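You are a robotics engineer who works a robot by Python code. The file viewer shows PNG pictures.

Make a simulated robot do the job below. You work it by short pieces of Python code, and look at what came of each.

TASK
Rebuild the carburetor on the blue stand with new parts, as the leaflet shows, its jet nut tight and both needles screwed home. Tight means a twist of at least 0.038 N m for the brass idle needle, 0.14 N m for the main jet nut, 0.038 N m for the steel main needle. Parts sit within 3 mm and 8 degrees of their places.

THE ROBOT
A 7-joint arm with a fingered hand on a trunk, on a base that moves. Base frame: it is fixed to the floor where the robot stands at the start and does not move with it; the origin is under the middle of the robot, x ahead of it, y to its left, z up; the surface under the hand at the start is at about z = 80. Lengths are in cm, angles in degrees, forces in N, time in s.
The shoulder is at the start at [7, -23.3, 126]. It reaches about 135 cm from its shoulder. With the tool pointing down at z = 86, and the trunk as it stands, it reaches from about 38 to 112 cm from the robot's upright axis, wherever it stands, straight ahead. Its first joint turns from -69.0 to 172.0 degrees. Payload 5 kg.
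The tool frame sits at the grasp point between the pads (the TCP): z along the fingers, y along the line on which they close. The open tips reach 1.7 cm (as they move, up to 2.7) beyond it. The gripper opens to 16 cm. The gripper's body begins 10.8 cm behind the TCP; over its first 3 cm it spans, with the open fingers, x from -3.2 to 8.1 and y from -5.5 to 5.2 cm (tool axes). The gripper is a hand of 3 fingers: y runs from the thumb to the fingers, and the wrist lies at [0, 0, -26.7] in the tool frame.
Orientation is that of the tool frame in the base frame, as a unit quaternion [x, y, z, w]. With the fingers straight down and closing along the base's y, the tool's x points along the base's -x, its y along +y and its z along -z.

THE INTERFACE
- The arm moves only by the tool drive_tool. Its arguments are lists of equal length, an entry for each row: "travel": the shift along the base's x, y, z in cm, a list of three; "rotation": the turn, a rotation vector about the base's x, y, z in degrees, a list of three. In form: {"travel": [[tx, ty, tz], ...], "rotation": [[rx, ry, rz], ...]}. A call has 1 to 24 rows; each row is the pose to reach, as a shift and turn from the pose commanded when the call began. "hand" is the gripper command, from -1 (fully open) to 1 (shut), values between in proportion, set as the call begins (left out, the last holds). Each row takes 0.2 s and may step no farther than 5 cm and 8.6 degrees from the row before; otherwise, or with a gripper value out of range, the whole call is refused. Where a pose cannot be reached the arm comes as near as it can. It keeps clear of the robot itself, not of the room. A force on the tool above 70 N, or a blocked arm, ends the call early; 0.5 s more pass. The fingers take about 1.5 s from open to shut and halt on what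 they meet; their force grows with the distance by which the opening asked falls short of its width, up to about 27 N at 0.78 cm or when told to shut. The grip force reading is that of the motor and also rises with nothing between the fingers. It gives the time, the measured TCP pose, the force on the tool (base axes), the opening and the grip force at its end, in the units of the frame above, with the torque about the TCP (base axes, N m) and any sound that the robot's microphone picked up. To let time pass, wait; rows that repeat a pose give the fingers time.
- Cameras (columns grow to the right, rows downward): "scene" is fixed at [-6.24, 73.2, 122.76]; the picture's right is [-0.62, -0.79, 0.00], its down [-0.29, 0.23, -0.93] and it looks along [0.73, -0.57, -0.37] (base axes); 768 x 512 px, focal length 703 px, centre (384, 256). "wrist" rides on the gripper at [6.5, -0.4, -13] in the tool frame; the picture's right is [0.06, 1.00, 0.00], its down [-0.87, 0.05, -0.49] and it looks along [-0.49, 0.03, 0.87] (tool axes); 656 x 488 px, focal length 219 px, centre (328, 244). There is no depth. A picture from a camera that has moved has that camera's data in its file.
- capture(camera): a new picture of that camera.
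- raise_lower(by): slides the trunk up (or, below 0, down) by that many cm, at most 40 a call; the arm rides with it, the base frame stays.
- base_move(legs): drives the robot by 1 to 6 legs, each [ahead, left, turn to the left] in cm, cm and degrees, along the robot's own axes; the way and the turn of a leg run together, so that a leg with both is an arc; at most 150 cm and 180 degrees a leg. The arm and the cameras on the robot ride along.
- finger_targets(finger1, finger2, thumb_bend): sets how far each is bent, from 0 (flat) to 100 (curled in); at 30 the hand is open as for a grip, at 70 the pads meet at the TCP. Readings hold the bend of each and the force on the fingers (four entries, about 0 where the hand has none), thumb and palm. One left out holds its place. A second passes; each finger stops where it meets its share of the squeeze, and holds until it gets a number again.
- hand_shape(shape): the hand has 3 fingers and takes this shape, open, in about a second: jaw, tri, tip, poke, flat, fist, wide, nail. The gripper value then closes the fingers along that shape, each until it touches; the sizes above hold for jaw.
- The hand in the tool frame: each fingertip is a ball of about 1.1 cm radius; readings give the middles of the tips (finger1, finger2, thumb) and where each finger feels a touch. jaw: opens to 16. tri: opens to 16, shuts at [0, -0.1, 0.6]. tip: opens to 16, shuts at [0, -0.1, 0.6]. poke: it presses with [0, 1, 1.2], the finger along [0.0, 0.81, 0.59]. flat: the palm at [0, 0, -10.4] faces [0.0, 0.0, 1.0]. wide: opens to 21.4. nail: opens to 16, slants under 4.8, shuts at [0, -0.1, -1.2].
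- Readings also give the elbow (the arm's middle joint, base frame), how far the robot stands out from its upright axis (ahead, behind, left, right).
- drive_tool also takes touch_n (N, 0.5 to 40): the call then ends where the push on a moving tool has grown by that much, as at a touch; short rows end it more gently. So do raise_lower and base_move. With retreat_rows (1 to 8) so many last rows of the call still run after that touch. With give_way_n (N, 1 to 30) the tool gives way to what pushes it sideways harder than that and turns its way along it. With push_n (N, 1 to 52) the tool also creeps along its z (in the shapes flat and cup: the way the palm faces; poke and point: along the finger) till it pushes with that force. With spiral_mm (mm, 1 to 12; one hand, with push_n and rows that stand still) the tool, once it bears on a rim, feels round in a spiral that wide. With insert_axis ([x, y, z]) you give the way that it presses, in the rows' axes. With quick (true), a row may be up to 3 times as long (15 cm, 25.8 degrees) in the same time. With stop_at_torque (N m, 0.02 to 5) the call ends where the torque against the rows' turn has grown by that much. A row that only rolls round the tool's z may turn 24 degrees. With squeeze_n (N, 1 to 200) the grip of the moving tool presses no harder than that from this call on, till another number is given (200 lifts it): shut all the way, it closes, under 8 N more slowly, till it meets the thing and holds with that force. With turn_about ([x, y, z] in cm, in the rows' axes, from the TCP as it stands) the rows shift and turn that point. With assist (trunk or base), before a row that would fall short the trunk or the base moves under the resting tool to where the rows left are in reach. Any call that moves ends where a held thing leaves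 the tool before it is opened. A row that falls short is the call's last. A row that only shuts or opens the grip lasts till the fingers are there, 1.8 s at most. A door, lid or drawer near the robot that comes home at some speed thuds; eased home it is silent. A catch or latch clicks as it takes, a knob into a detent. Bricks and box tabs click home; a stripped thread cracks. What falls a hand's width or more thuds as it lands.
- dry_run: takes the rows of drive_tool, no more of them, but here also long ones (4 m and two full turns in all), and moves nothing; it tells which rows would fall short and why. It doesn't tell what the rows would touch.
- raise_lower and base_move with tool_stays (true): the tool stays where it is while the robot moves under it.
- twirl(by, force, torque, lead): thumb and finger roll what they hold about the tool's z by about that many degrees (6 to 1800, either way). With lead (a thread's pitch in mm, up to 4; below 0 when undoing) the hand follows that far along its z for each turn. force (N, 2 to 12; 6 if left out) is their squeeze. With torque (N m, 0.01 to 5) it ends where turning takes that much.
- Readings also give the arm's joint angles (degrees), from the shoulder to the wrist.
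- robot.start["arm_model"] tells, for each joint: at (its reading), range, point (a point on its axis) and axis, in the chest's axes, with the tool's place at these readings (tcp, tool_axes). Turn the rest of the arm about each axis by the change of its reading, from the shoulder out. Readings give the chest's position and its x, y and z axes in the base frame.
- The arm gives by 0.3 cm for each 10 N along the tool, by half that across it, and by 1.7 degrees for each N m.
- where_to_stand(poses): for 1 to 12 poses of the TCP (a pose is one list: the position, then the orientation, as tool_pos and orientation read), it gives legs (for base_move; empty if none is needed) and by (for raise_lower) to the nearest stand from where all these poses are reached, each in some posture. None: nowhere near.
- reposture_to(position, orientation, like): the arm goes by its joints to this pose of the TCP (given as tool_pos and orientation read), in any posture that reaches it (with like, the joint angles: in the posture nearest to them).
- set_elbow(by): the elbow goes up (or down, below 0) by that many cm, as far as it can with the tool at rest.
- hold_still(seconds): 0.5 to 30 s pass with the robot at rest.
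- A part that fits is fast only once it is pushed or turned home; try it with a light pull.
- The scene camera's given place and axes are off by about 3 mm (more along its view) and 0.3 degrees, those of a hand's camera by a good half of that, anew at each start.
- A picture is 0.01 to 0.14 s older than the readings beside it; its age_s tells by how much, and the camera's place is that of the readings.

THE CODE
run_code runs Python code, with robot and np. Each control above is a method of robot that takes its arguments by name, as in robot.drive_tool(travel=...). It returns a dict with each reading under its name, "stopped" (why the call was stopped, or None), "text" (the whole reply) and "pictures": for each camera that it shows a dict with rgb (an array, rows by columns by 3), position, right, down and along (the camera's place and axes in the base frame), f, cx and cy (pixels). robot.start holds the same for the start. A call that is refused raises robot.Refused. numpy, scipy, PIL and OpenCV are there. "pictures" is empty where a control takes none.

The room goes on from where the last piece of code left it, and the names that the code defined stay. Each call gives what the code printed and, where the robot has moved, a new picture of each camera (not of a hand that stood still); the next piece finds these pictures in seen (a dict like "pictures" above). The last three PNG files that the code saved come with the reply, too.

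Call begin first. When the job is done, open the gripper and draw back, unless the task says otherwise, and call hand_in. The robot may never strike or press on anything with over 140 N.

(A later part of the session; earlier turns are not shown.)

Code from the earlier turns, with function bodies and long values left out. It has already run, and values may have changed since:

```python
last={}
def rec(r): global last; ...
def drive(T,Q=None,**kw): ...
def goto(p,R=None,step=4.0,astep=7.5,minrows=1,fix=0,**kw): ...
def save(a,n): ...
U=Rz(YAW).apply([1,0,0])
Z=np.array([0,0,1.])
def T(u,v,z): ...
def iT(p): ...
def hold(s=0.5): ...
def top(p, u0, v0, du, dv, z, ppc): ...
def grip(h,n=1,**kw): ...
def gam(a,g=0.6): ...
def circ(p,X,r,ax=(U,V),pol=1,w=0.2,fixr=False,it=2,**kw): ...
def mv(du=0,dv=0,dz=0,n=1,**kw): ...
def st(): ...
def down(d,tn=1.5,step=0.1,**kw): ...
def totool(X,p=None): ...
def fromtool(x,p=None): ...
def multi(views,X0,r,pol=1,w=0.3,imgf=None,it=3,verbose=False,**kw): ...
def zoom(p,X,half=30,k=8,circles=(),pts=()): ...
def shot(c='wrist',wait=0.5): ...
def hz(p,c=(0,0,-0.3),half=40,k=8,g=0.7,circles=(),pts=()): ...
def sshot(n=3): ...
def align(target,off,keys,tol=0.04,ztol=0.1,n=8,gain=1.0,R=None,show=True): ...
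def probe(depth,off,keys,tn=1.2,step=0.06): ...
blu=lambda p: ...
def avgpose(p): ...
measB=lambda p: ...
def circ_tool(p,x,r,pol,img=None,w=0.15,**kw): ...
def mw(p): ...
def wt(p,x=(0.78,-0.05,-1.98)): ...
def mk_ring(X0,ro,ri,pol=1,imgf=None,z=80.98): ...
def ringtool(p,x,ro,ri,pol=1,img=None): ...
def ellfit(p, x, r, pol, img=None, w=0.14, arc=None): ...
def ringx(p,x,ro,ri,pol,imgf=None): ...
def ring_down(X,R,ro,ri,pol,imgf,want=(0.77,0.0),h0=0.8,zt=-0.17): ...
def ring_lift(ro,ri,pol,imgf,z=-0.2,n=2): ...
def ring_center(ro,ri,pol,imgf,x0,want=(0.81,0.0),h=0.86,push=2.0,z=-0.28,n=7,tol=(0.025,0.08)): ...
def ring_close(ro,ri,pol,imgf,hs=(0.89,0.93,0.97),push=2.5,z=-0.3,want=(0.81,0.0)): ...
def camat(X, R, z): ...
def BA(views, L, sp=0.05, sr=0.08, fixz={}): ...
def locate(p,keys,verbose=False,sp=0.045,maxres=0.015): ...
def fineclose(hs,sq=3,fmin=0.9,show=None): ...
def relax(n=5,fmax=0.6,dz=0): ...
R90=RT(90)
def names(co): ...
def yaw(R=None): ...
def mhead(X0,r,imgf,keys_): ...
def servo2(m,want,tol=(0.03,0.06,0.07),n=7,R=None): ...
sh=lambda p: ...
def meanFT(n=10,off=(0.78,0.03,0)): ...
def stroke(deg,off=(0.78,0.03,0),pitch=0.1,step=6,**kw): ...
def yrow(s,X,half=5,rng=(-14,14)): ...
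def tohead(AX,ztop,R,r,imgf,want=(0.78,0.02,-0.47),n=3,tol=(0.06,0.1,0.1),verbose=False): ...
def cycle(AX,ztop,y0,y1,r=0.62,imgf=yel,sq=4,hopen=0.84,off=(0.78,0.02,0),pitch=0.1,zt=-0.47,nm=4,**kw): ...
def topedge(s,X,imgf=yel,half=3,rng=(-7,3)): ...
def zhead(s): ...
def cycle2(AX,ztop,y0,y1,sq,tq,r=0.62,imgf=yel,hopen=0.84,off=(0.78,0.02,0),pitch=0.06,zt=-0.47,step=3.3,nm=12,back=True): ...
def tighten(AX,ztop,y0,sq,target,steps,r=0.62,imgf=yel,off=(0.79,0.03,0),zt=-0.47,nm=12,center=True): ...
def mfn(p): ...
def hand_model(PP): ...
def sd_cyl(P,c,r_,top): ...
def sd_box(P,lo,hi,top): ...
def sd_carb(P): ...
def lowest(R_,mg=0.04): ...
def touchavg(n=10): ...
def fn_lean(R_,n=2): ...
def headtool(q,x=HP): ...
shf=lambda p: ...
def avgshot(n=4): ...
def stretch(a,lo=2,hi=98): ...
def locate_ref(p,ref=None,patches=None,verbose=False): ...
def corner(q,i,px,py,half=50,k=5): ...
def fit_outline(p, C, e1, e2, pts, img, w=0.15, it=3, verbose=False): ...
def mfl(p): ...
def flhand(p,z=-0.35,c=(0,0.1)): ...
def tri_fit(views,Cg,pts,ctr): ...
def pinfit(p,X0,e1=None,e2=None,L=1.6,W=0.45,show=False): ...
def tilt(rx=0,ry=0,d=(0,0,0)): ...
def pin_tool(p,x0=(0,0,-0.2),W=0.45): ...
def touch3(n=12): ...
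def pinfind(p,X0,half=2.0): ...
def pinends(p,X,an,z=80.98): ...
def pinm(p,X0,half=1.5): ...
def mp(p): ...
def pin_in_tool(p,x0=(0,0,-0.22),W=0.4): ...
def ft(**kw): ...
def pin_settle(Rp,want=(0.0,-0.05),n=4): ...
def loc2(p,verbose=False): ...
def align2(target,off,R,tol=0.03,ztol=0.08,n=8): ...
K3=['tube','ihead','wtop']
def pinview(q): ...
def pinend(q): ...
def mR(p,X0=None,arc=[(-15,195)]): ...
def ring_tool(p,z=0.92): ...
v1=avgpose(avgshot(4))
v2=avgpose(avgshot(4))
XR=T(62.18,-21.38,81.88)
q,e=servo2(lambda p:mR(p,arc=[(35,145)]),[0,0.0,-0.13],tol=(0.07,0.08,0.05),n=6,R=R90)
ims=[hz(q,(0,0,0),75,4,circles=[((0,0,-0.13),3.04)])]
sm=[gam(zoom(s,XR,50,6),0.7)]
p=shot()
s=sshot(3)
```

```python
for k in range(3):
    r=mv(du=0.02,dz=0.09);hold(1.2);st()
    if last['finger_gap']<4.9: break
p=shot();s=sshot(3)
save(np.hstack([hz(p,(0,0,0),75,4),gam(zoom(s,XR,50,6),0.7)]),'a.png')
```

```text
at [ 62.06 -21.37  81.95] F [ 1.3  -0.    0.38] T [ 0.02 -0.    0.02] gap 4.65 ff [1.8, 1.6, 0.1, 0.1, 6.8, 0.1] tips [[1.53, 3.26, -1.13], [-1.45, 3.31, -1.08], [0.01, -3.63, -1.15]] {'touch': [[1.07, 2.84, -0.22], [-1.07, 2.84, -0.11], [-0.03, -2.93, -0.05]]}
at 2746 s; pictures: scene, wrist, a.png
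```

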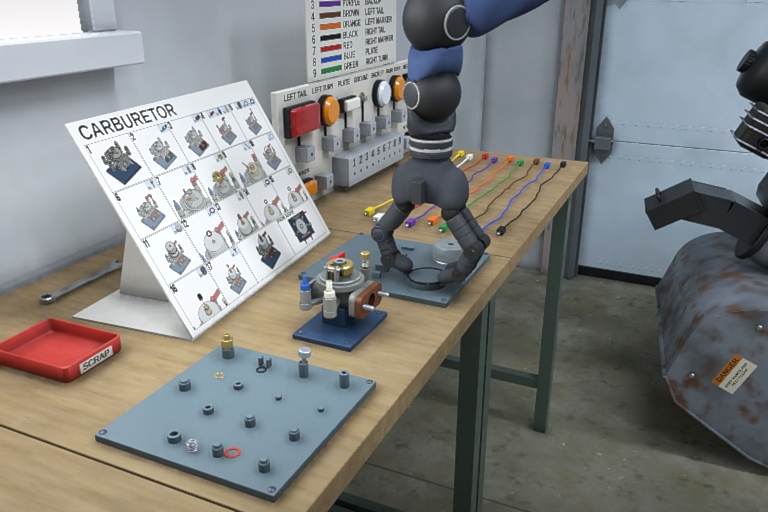

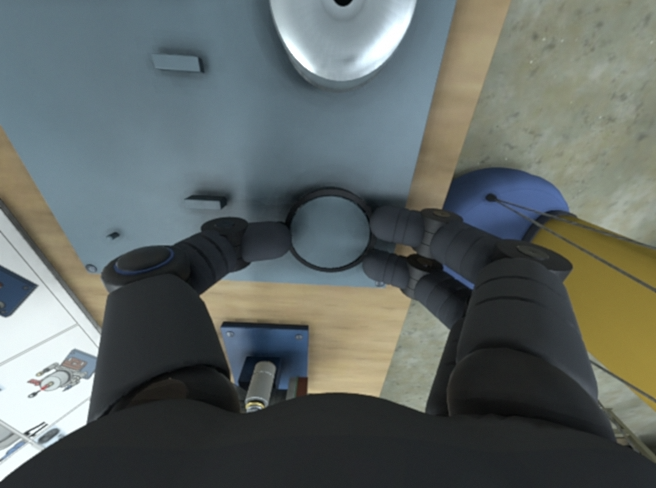

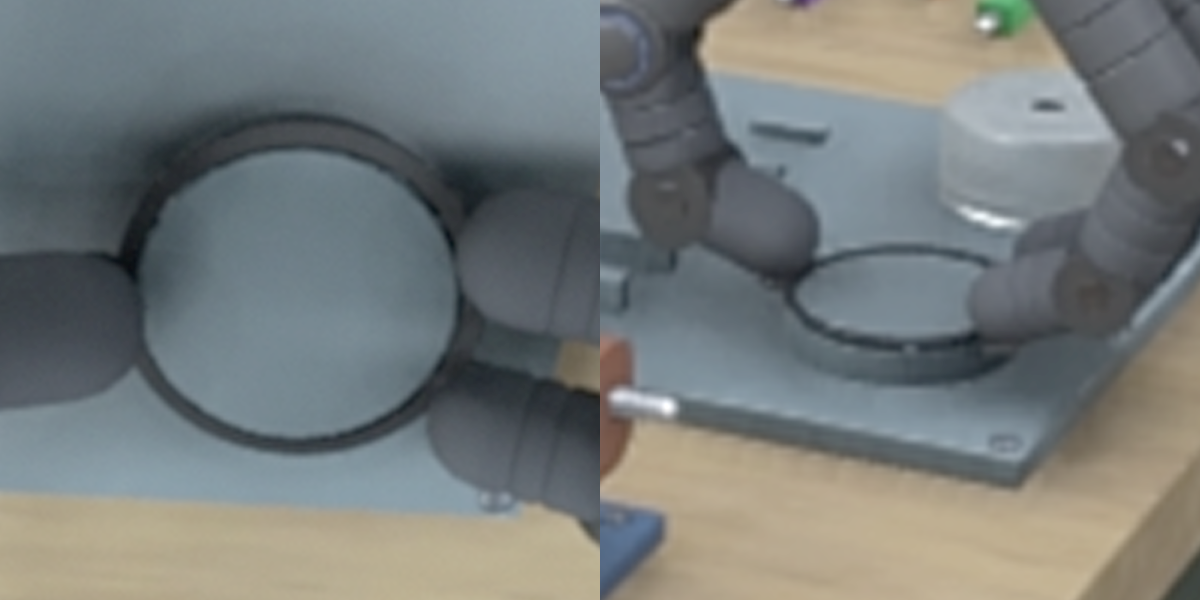

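```python
r=drive([Z*0.07*(i+1)+U*0.005*(i+1) for i in range(12)]);print(r['stopped']);hold(1);st()
hold(4);A=touch3(10)
def ring_tool(p,z=-0.15):
    M=p['tool'][1].as_matrix()
    X,rr,res,n=circ(p,fromtool((0,0.0,z),p),3.04,(M[:,0],M[:,1]),pol=1,w=0.25,it=3,n=90,arc=[(-40,40),(140,220)])
    return totool(X,p).round(3),round(rr,3),round(res,3),n
p=avgshot(3);print(ring_tool(p));s=sshot(3)
save(np.hstack([hz(p,(0,0,0),75,4,circles=[((0,0,-0.15),3.04)]),gam(zoom(s,XR+Z*0.5,50,6),0.7)]),'a.png')
```

```text
None
at [ 62.27 -21.41  82.81] F [ 0.13 -0.17  0.09] T [0.   0.01 0.02] gap 4.66 ff [2.4, 2.5, 0.0, 0.0, 6.3, 0.0] tips [[1.53, 3.3, -1.21], [-1.44, 3.29, -1.22], [0.02, -3.49, -1.28]] {'touch': [[1.03, 2.8, -0.14], [-1.17, 2.82, -0.21], [-0.03, -2.89, -0.25]]}
10 [[1.106, 2.897, -0.198], [-1.194, 2.802, -0.31], [-0.103, -2.903, -0.213]] [2.3, 2.4, 0.1, 0.0, 6.4, 0.0]
(array([ 0.  ,  0.05, -0.15]), np.float64(3.069), np.float64(0.001), 30)
at 2759 s; pictures: scene, wrist, a.png
```

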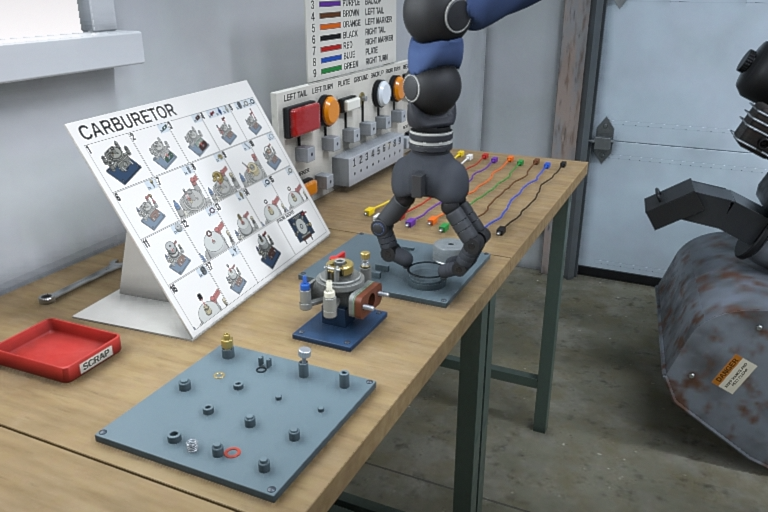

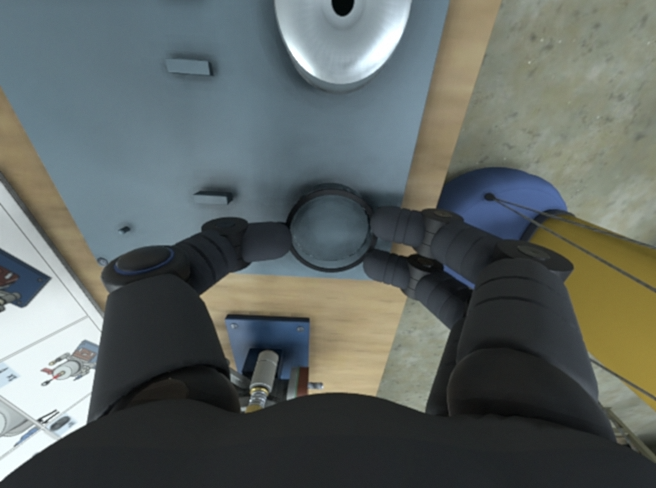

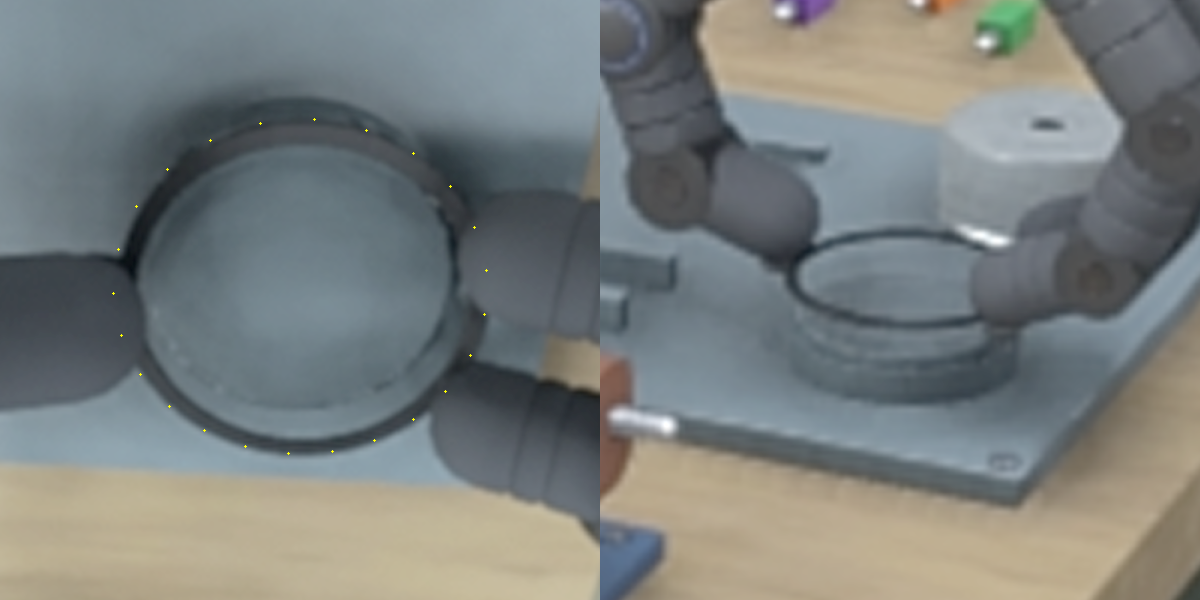

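```python
goto(T(62.2,-21.3,91.5),R90,step=0.8);st()
goto(T(67.65,-4.8,91.5),R90,step=1.0);st()
ROFF=[0.0,0.05,-0.2];AXT=T(67.65,-4.825,0)
q,d=align(AXT+Z*89.9,ROFF,K3,tol=0.04,ztol=0.12,n=6,R=R90)
p=avgshot(3);q=locate(p,K3,verbose=True);print(ring_tool(q,-0.2));s=sshot(3);st()
save(np.hstack([hz(q,(0,0,0),75,4,circles=[((0,0.05,-0.2),3.04)]),gam(zoom(s,AXT+Z*88.5,60,5),0.7)]),'a.png')
```

```text
at [ 62.08 -21.15  91.49] F [ 0.54 -0.05  0.1 ] T [-0.02 -0.02 -0.03] gap 4.66 ff [2.6, 2.7, 0.1, 0.1, 6.5, 0.1] tips [[1.53, 3.3, -1.21], [-1.44, 3.29, -1.22], [0.02, -3.49, -1.28]] {'touch': [[1.1, 2.9, -0.15], [-1.21, 2.8, -0.25], [-0.17, -2.89, -0.2]]}
at [67.63 -4.73 91.59] F [-0.8   0.86 -0.1 ] T [-0.   -0.01 -0.02] gap 4.68 ff [2.5, 2.9, 0.0, 0.0, 6.7, 0.0] tips [[1.53, 3.3, -1.21], [-1.44, 3.29, -1.22], [0.02, -3.49, -1.28]] {'touch': [[1.08, 2.84, -0.28], [-1.14, 2.86, -0.32], [-0.01, -3.03, -0.2]]}
  err [0.08, 0.032, -1.853] 3
  err [-0.043, 0.082, 0.04] 3
  err [0.017, -0.045, 0.04] 3
  err [0.043, 0.0, -0.001] 3
  err [-0.087, 0.017, 0.009] 3
  err [0.022, 0.013, -0.003] 3
    tube [-0.084, 0.032, 0.0] 0.458 0.011 48
    ihead [-0.088, 0.06, 0.0] 0.624 0.011 48
    wtop [-0.078, 0.04, 0.0] 0.129 0.002 48
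(array([ 0.  ,  0.06, -0.2 ]), np.float64(3.046), np.float64(0.001), 37)
at [67.79 -4.83 89.63] F [-0.38  0.17  0.53] T [-0.02  0.01 -0.01] gap 4.68 ff [2.5, 2.8, 0.1, 0.1, 6.9, 0.0] tips [[1.53, 3.3, -1.21], [-1.44, 3.29, -1.22], [0.02, -3.49, -1.28]] {'touch': [[1.1, 2.81, -0.24], [-1.06, 2.78, -0.36], [-0.09, -2.98, -0.27]]}
at 2774 s; pictures: scene, wrist, a.png
```

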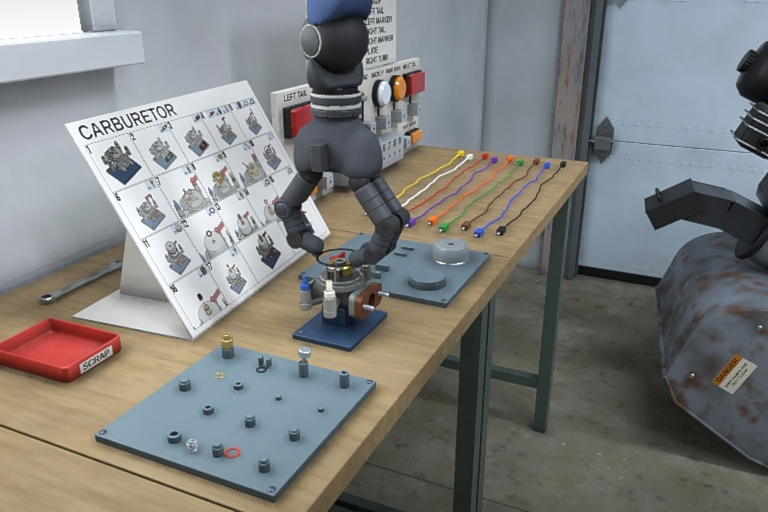

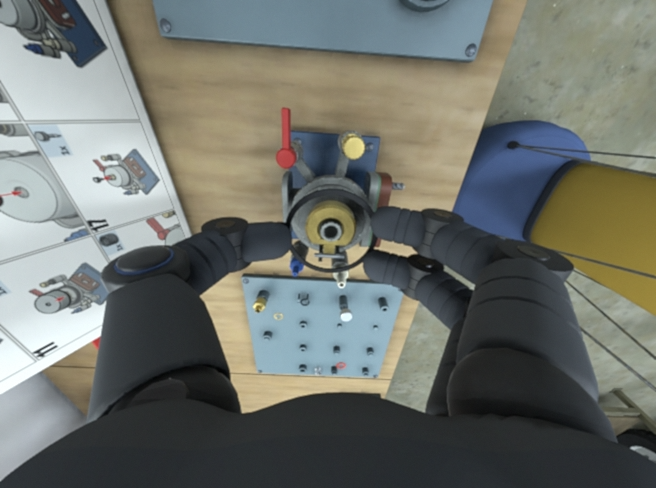

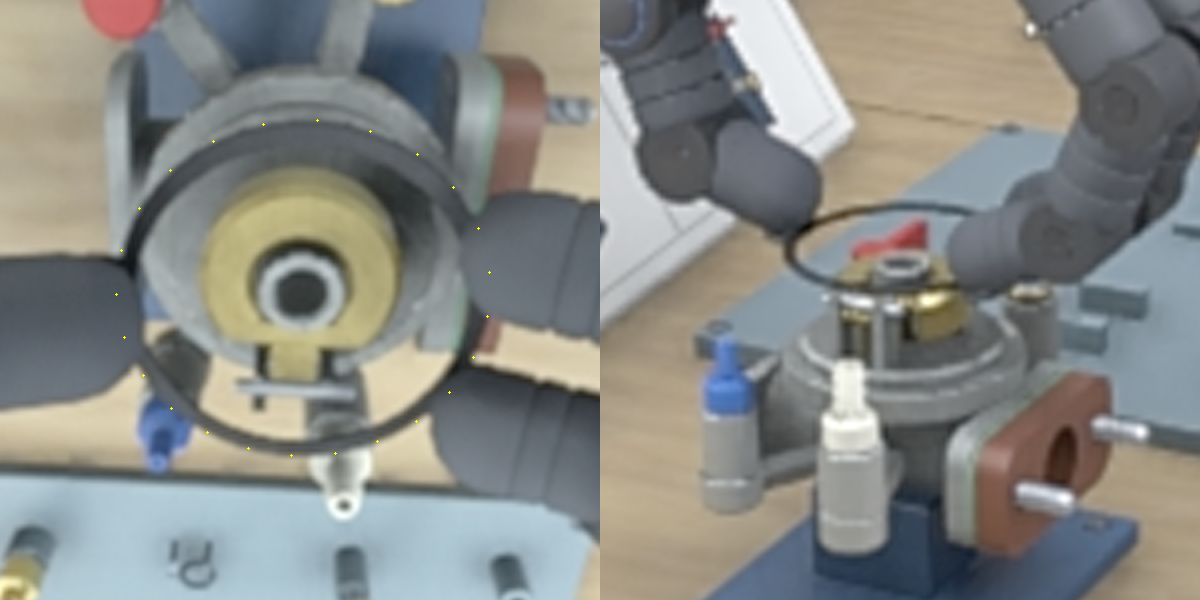

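```python
ROFF=[0.0,0.06,-0.2]
mv(dv=0.12);r=down(1.7,tn=1.2,step=0.1);print(r['stopped']);st()
q,d=align(AXT+Z*87.95,ROFF,K3,tol=0.035,ztol=0.1,n=7,R=R90)
p=avgshot(3);q=locate(p,K3,verbose=True);print(ring_tool(q,-0.2));s=sshot(3);st()
save(np.hstack([hz(q,(0,0,0),64,6,circles=[((0,0.05,-0.2),3.04)]),gam(zoom(s,AXT+Z*88,48,8),0.7)]),'a.png')
```

```text
None
at [67.71 -4.79 88.07] F [-0.14 -0.71 -0.8 ] T [0.05 0.02 0.  ] gap 4.68 ff [2.5, 2.9, 0.1, 0.1, 6.9, 0.0] tips [[1.53, 3.3, -1.21], [-1.44, 3.29, -1.22], [0.02, -3.49, -1.28]] {'touch': [[1.17, 2.83, -0.32], [-1.09, 2.83, -0.32], [-0.14, -3.01, -0.11]]}
  err [0.005, -0.118, -0.277] 2
  err [0.005, 0.012, -0.004] 3
    tube [0.056, 0.018, 0.0] 0.469 0.013 48
    ihead [0.041, 0.052, 0.0] 0.622 0.009 45
    wtop [0.061, 0.002, 0.0] 0.121 0.011 48
(array([ 0.01,  0.05, -0.2 ]), np.float64(3.039), np.float64(0.011), 39)
at [67.71 -4.82 87.74] F [0.08 0.29 0.12] T [ 0.02  0.02 -0.02] gap 4.68 ff [2.6, 2.9, 0.1, 0.1, 7.0, 0.1] tips [[1.53, 3.3, -1.21], [-1.44, 3.29, -1.22], [0.02, -3.49, -1.28]] {'touch': [[1.05, 2.83, -0.34], [-1.11, 2.83, -0.32], [-0.06, -3.03, -0.21]]}
at 2781 s; pictures: scene, wrist, a.png
```

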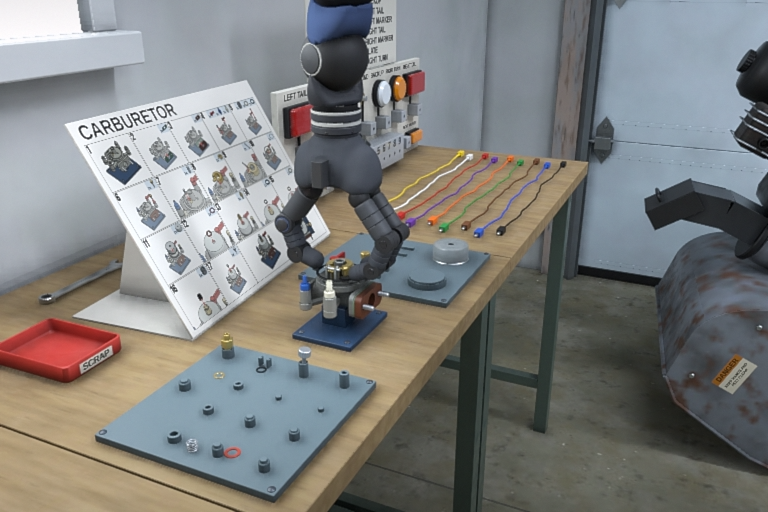

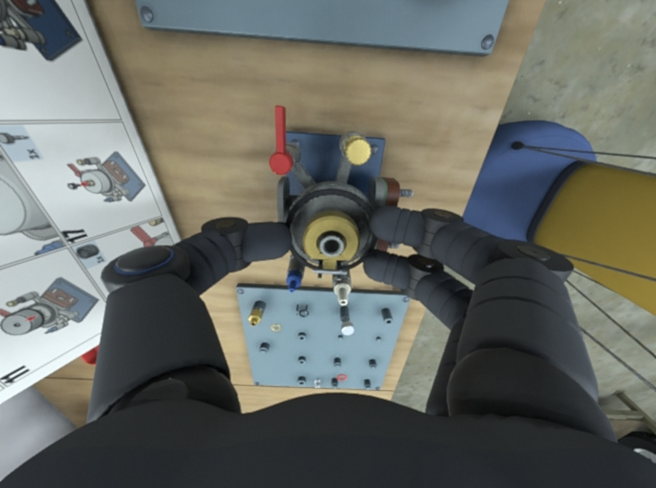

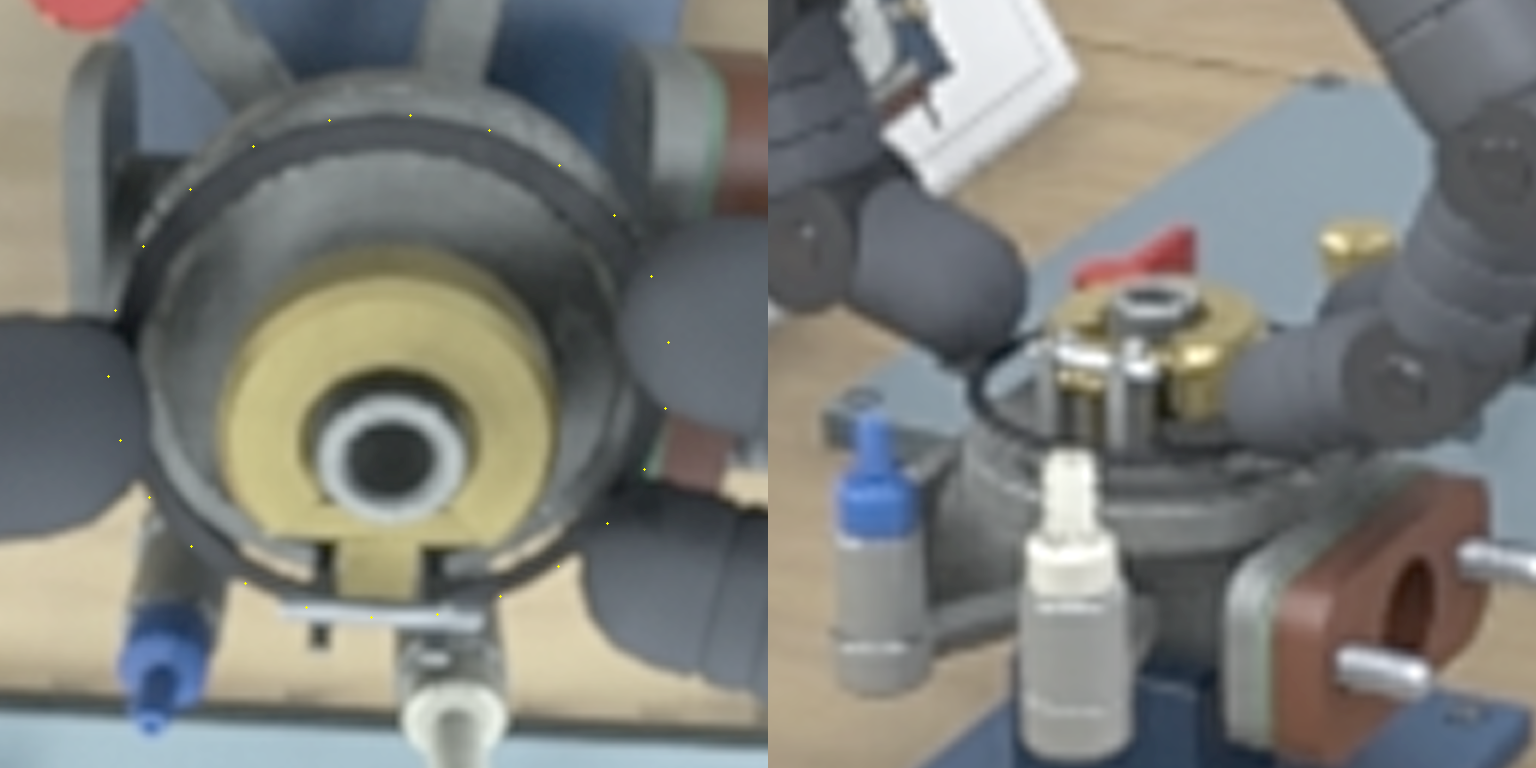

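```python
q,X=probe(0.7,ROFF,K3,tn=1.2,step=0.05);st()
s=sshot(3);ims=[gam(zoom(s,AXT+Z*88,48,8),0.7)]
save(np.hstack([hz(q,(0,0,0),64,6),ims[0]]),'a.png')
```

```text
probe TOUCH [67.632, -4.807, 87.279] F [-0.47 -1.39  1.07] ff [2.6, 3.9, 0.1, 0.0, 7.7, 0.0]
at [67.76 -4.81 87.06] F [-0.47 -1.39  1.07] T [-0.   -0.02 -0.01] gap 4.72 ff [2.6, 3.9, 0.1, 0.0, 7.7, 0.0] tips [[1.53, 3.3, -1.21], [-1.44, 3.29, -1.22], [0.02, -3.49, -1.28]] {'touch': [[1.17, 2.78, -0.33], [-1.1, 2.81, -0.12], [0.03, -2.9, -0.18]]}
at 2785 s; pictures: scene, wrist, a.png
```

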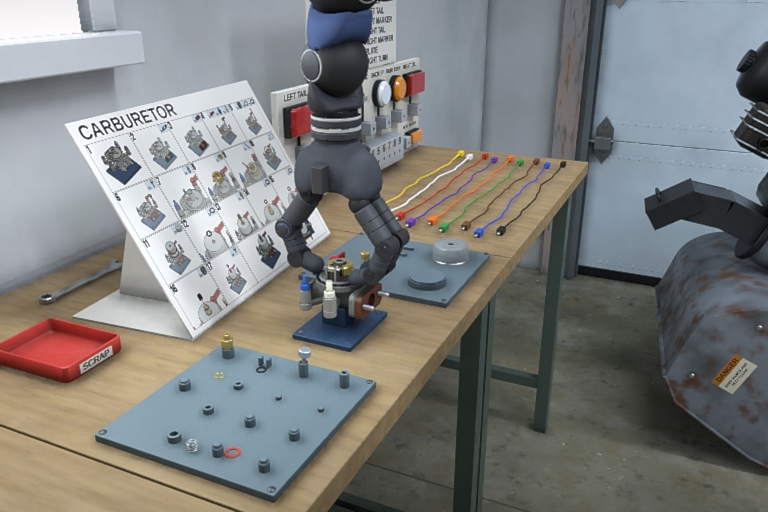

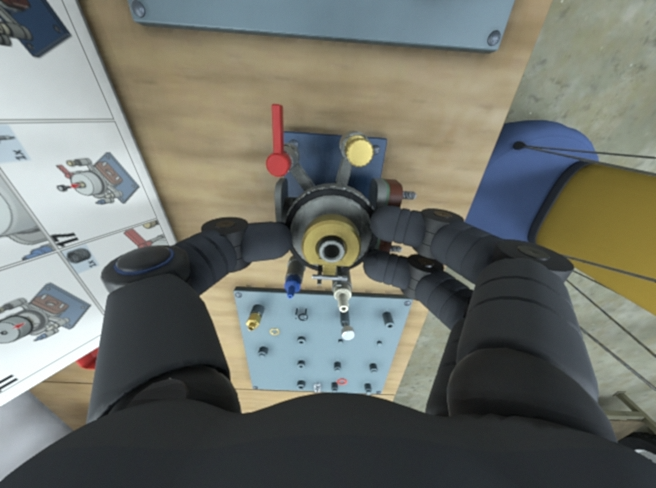

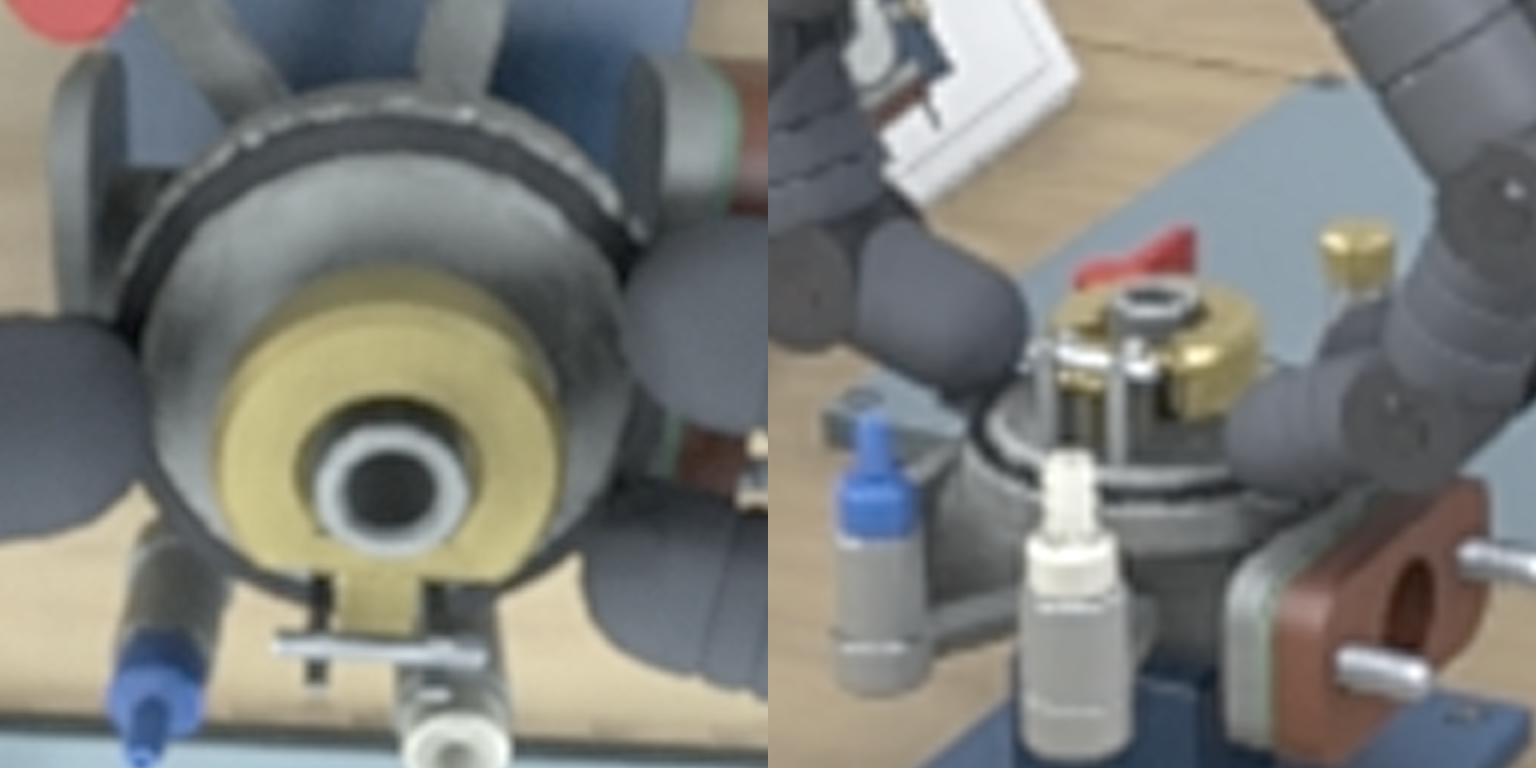

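```python
r=drive([Z*0.06,Z*0.12,Z*0.18],hand=0.33);hold(0.5);st();p=shot();ims=[hz(p,(0,0,0),64,6)]
r=drive([Z*0.15*(i+1) for i in range(6)]);st();mv(dz=3,n=4)
goto(T(67.65,0,92),R90,step=1.5);q=locate(avgshot(4),K3);s=sshot(4)
ims.append(gam(zoom(q,AXT+Z*87.3,64,6,circles=[(AXT+Z*87.3,3.04)]),0.8))
print([ (iT(c[0]).round(2),round(c[1],3),round(c[2],3)) for c in (circ(q,AXT+Z*87.35,2.68,pol=-1,w=0.2,n=72,it=3),)])
save(np.hstack(ims),'a.png');save(gam(zoom(s,AXT+Z*87.5,48,9),0.8),'b.png')
```

```text
at [67.72 -4.76 87.26] F [ 0.05 -0.27 -0.07] T [-0.03  0.   -0.01] gap 5.26 ff [0.0, 0.0, 0.1, 0.0, 0.0, 0.1] tips [[1.5, 3.69, -0.86], [-1.47, 3.78, -0.81], [-0.02, -3.92, -0.93]] 
at [67.71 -4.68 88.18] F [ 0.22 -1.12  0.3 ] T [ 0.02  0.04 -0.02] gap 5.26 ff [0.1, 0.1, 0.0, 0.0, 0.0, 0.0] tips [[1.5, 3.69, -0.86], [-1.47, 3.78, -0.81], [-0.02, -3.92, -0.93]] 
[(array([67.64, -4.84, 87.35]), np.float64(2.676), np.float64(0.009))]
at 2793 s; pictures: scene, wrist, a.png, b.png
```

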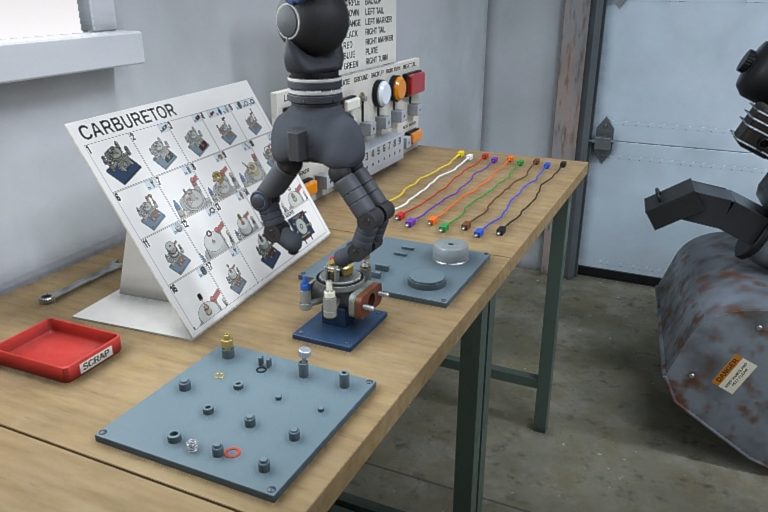

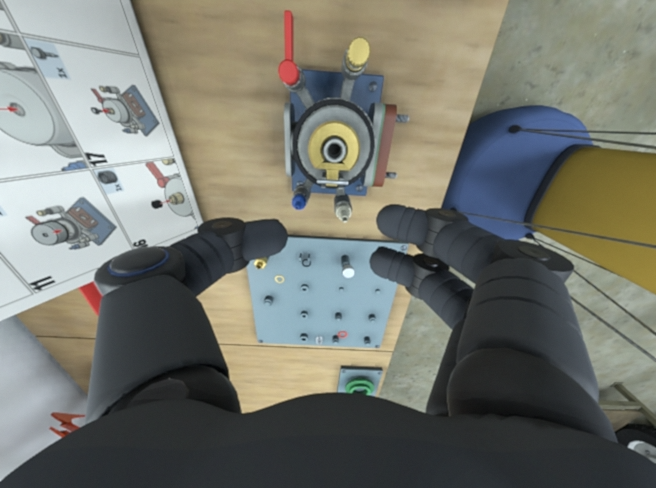

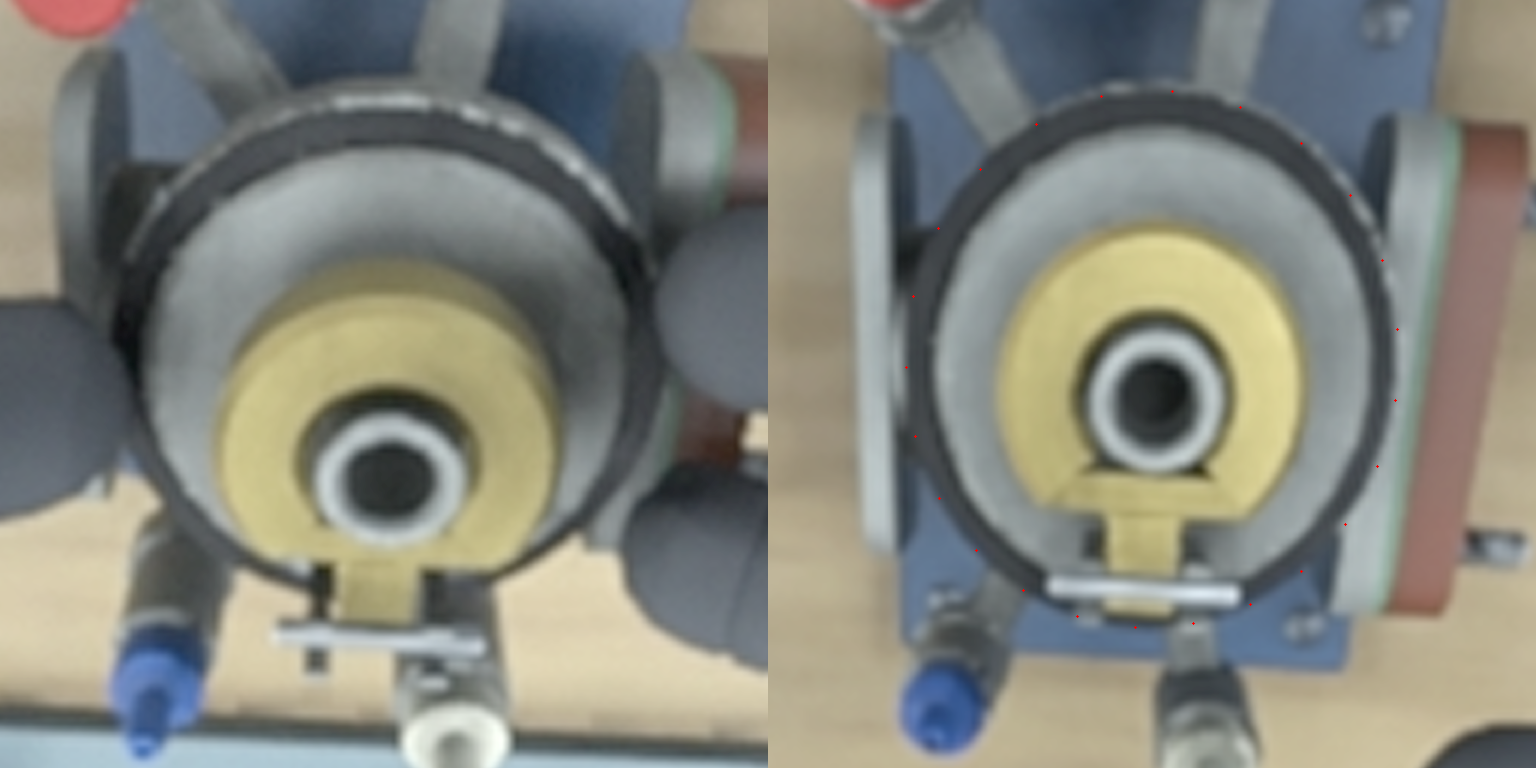

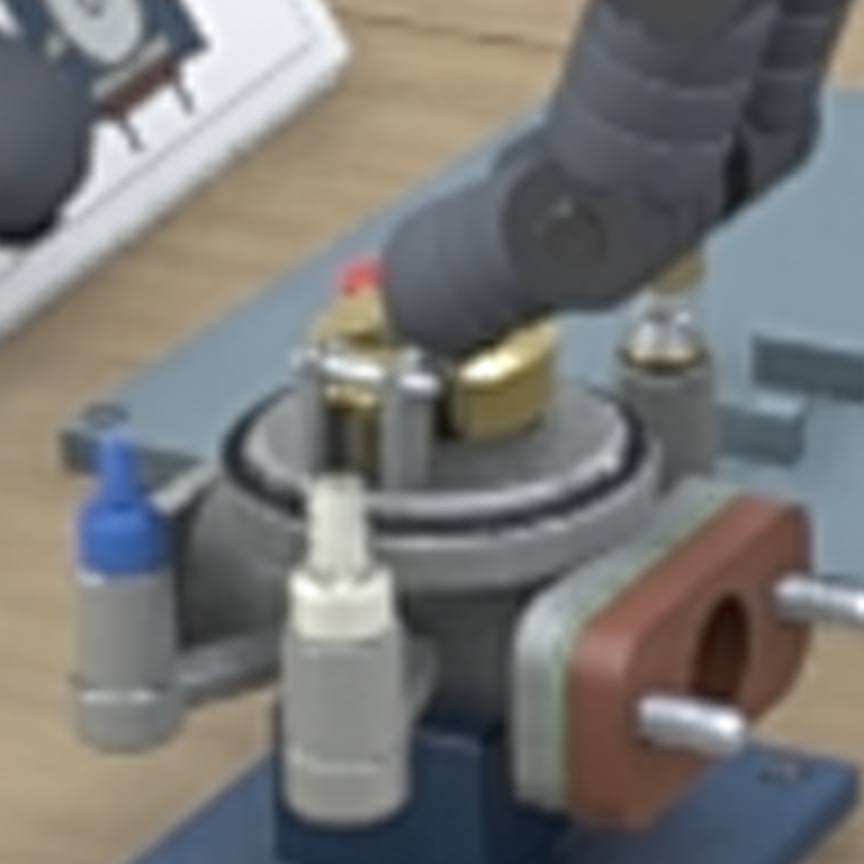

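```python
goto(T(67.65,0,94),R90,step=2);goto(T(62.55,-22,93),R90,step=3)
rec(robot.hand_shape(shape='tip'));grip(0.1,n=6,squeeze_n=5);st()
VB=[]
for (u,v,z) in [(62.55,-22,89),(62.55,-26,88),(62.55,-32,88)]:
    goto(T(u,v,z),R90,step=2.5);VB.append(avgpose(avgshot(3)))
XB,rb=multi(VB,T(62.55,-32.05,83.52),0.39,pol=1,w=0.3)
s=sshot(4)
save(np.hstack([gam(zoom(p,XB-Z,64,4),0.8) for p in VB]),'a.png');save(gam(zoom(s,XB-Z,36,11),0.8),'b.png')
```

```text
at [ 62.52 -21.9   93.13] F [ 0.    0.16 -0.15] T [-0.03  0.01  0.  ] gap 7.17 ff [0.1, 0.0, 0.0, 0.0, 0.1, 0.0] tips [[1.44, 4.63, 0.7], [-1.5, 4.6, 0.75], [0.0, -4.78, 0.51]] 
[ 62.36 -32.05  83.26] r 0.429 n 3 res px 1.3
at 2804 s; pictures: scene, wrist, a.png, b.png
```

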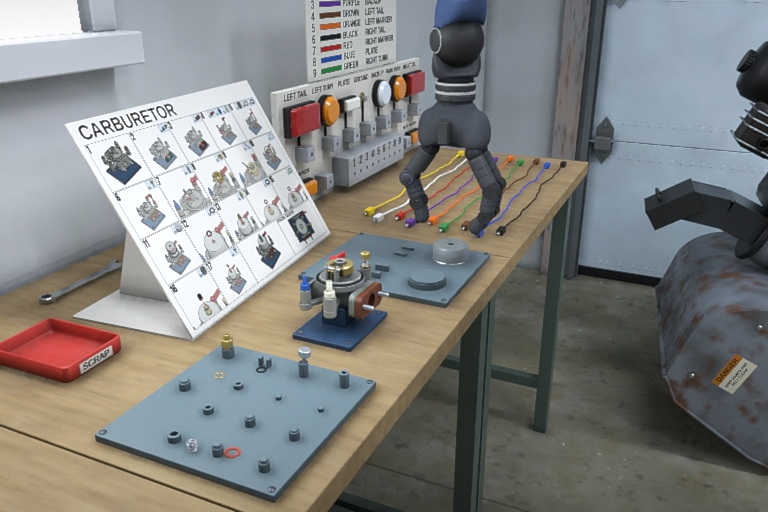

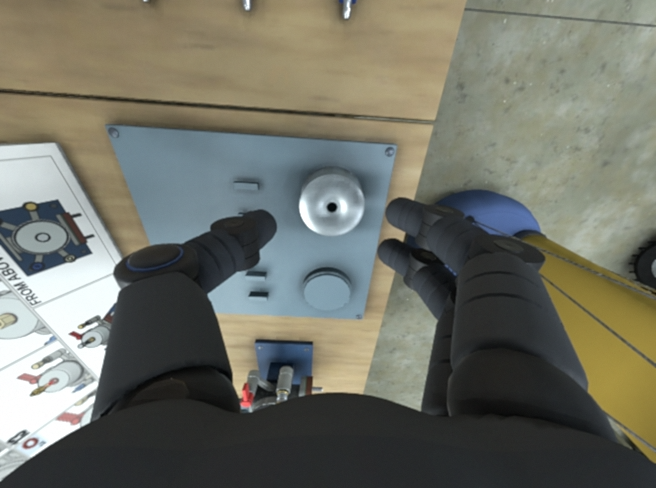

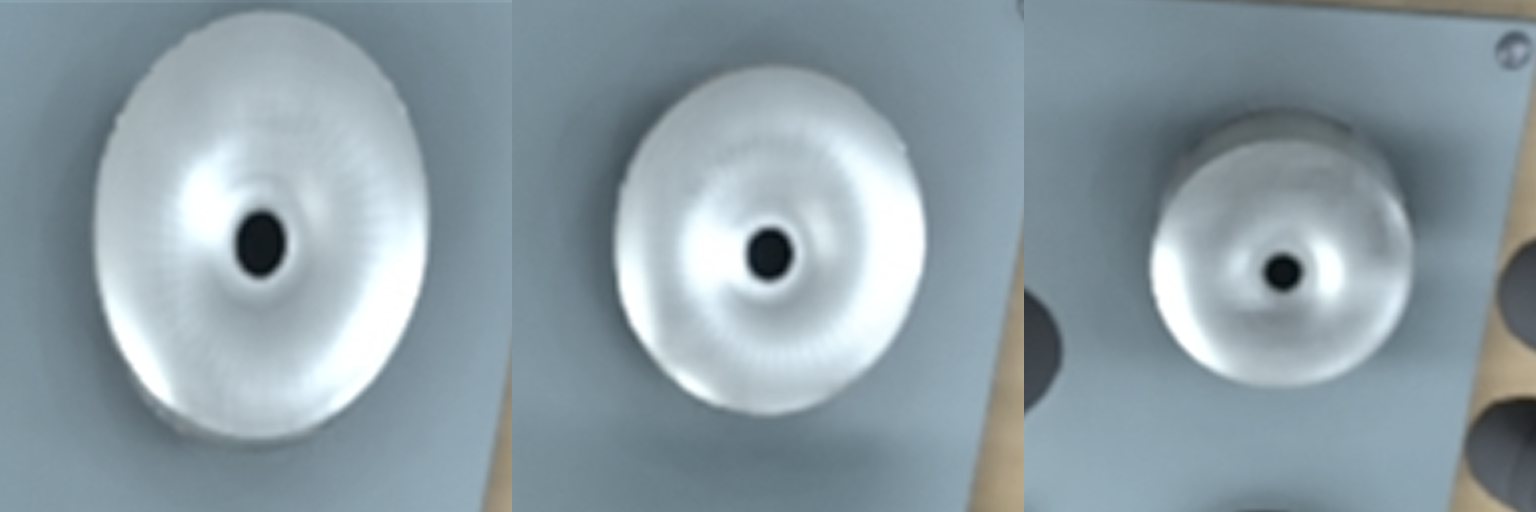

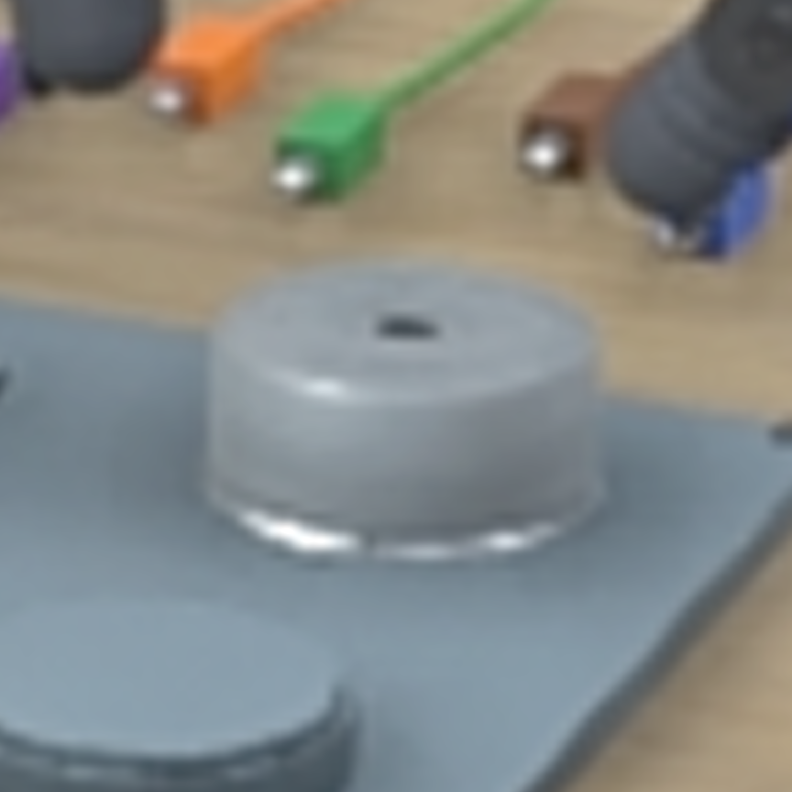

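```python
XB=T(62.42,-32.05,83.47)
def mB(p):
    q=avgpose(p);X,r,res,n=circ(q,XB,0.42,pol=1,w=0.3,it=3);X2,r2,res2,n2=circ(q,X-Z*0.15,2.82,pol=-1,w=0.25,it=3,arc=[(-10,190)],n=72)
    print('   hole',iT(X).round(2),round(r,3),round(res,3),'rim',iT(X2-X).round(2),round(r2,2),round(res2,3));return X,q
grip(0.13,n=3)
q,e=servo2(mB,[0,0.2,2.0],tol=(0.07,0.07,0.15),n=4,R=R90)
q,e=servo2(mB,[0,0.2,-0.25],tol=(0.05,0.05,0.1),n=6,R=R90);st()
grip(1.0,n=4,squeeze_n=5);hold(2);st();A=touch3(4)
r=drive([Z*0.1*(i+1) for i in range(10)]);print(r['stopped']);hold(2);st();A=touch3(6)
p=avgshot(3);print(circ_tool(p,(0,0.2,-0.25),0.42,1,w=0.3));s=sshot(3)
save(np.hstack([hz(p,(0,0,0),75,4),gam(zoom(s,XB,50,6),0.7)]),'a.png')
```

```text
hole [ 62.31 -32.1   83.47] 0.41 0.001 rim [ 0.03  0.03 -0.15] 2.75 0.012
  e [ 0.22 -0.06  2.48]
   hole [ 62.33 -32.19  83.47] 0.413 0.002 rim [ 0.07  0.09 -0.15] 2.67 0.009
  e [ 0.07 -0.05 -0.03]
   hole [ 62.33 -32.19  83.47] 0.415 0.0 rim [ 0.08  0.09 -0.15] 2.67 0.012
  e [ 0.06 -0.05  2.23]
   hole [ 62.37 -32.26  83.47] 0.415 0.001 rim [ 0.02  0.03 -0.15] 2.73 0.012
  e [0.01 0.02 0.  ]
at [ 62.61 -32.23  83.16] F [-0.22  0.05  0.15] T [-0.01 -0.    0.  ] gap 6.89 ff [0.0, 0.1, 0.1, 0.1, 0.0, 0.1] tips [[1.48, 4.51, 0.68], [-1.52, 4.5, 0.68], [0.01, -4.75, 0.52]] 
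at [ 62.61 -32.23  83.15] F [-0.06  0.12  0.07] T [-0.   -0.01 -0.01] gap 5.02 ff [2.4, 1.9, 0.0, 0.0, 4.3, 0.0] tips [[1.51, 3.5, 0.63], [-1.52, 3.56, 0.55], [-0.01, -3.71, 0.48]] {'touch': [[1.23, 2.61, 0.57], [-1.18, 2.67, 0.68], [0.01, -2.72, 0.58]]}
4 [[1.205, 2.585, 0.607], [-1.058, 2.712, 0.595], [-0.017, -2.698, 0.482]] [2.4, 1.8, 0.0, 0.0, 4.3, 0.0]
None
at [ 62.64 -32.07  84.21] F [-0.14  0.09 -0.15] T [ 0.02 -0.03 -0.02] gap 5.02 ff [2.4, 1.9, 0.0, 0.0, 4.3, 0.0] tips [[1.51, 3.5, 0.63], [-1.52, 3.56, 0.55], [-0.01, -3.71, 0.48]] {'touch': [[1.22, 2.6, 0.56], [-1.14, 2.71, 0.63], [0.0, -2.64, 0.52]]}
6 [[1.205, 2.607, 0.612], [-1.078, 2.7, 0.597], [0.002, -2.682, 0.503]] [2.5, 1.8, 0.0, 0.0, 4.3, 0.1]
(array([-0.01,  0.08, -0.25]), np.float64(0.432), np.float64(0.0))
at 2825 s; pictures: scene, wrist, a.png
```

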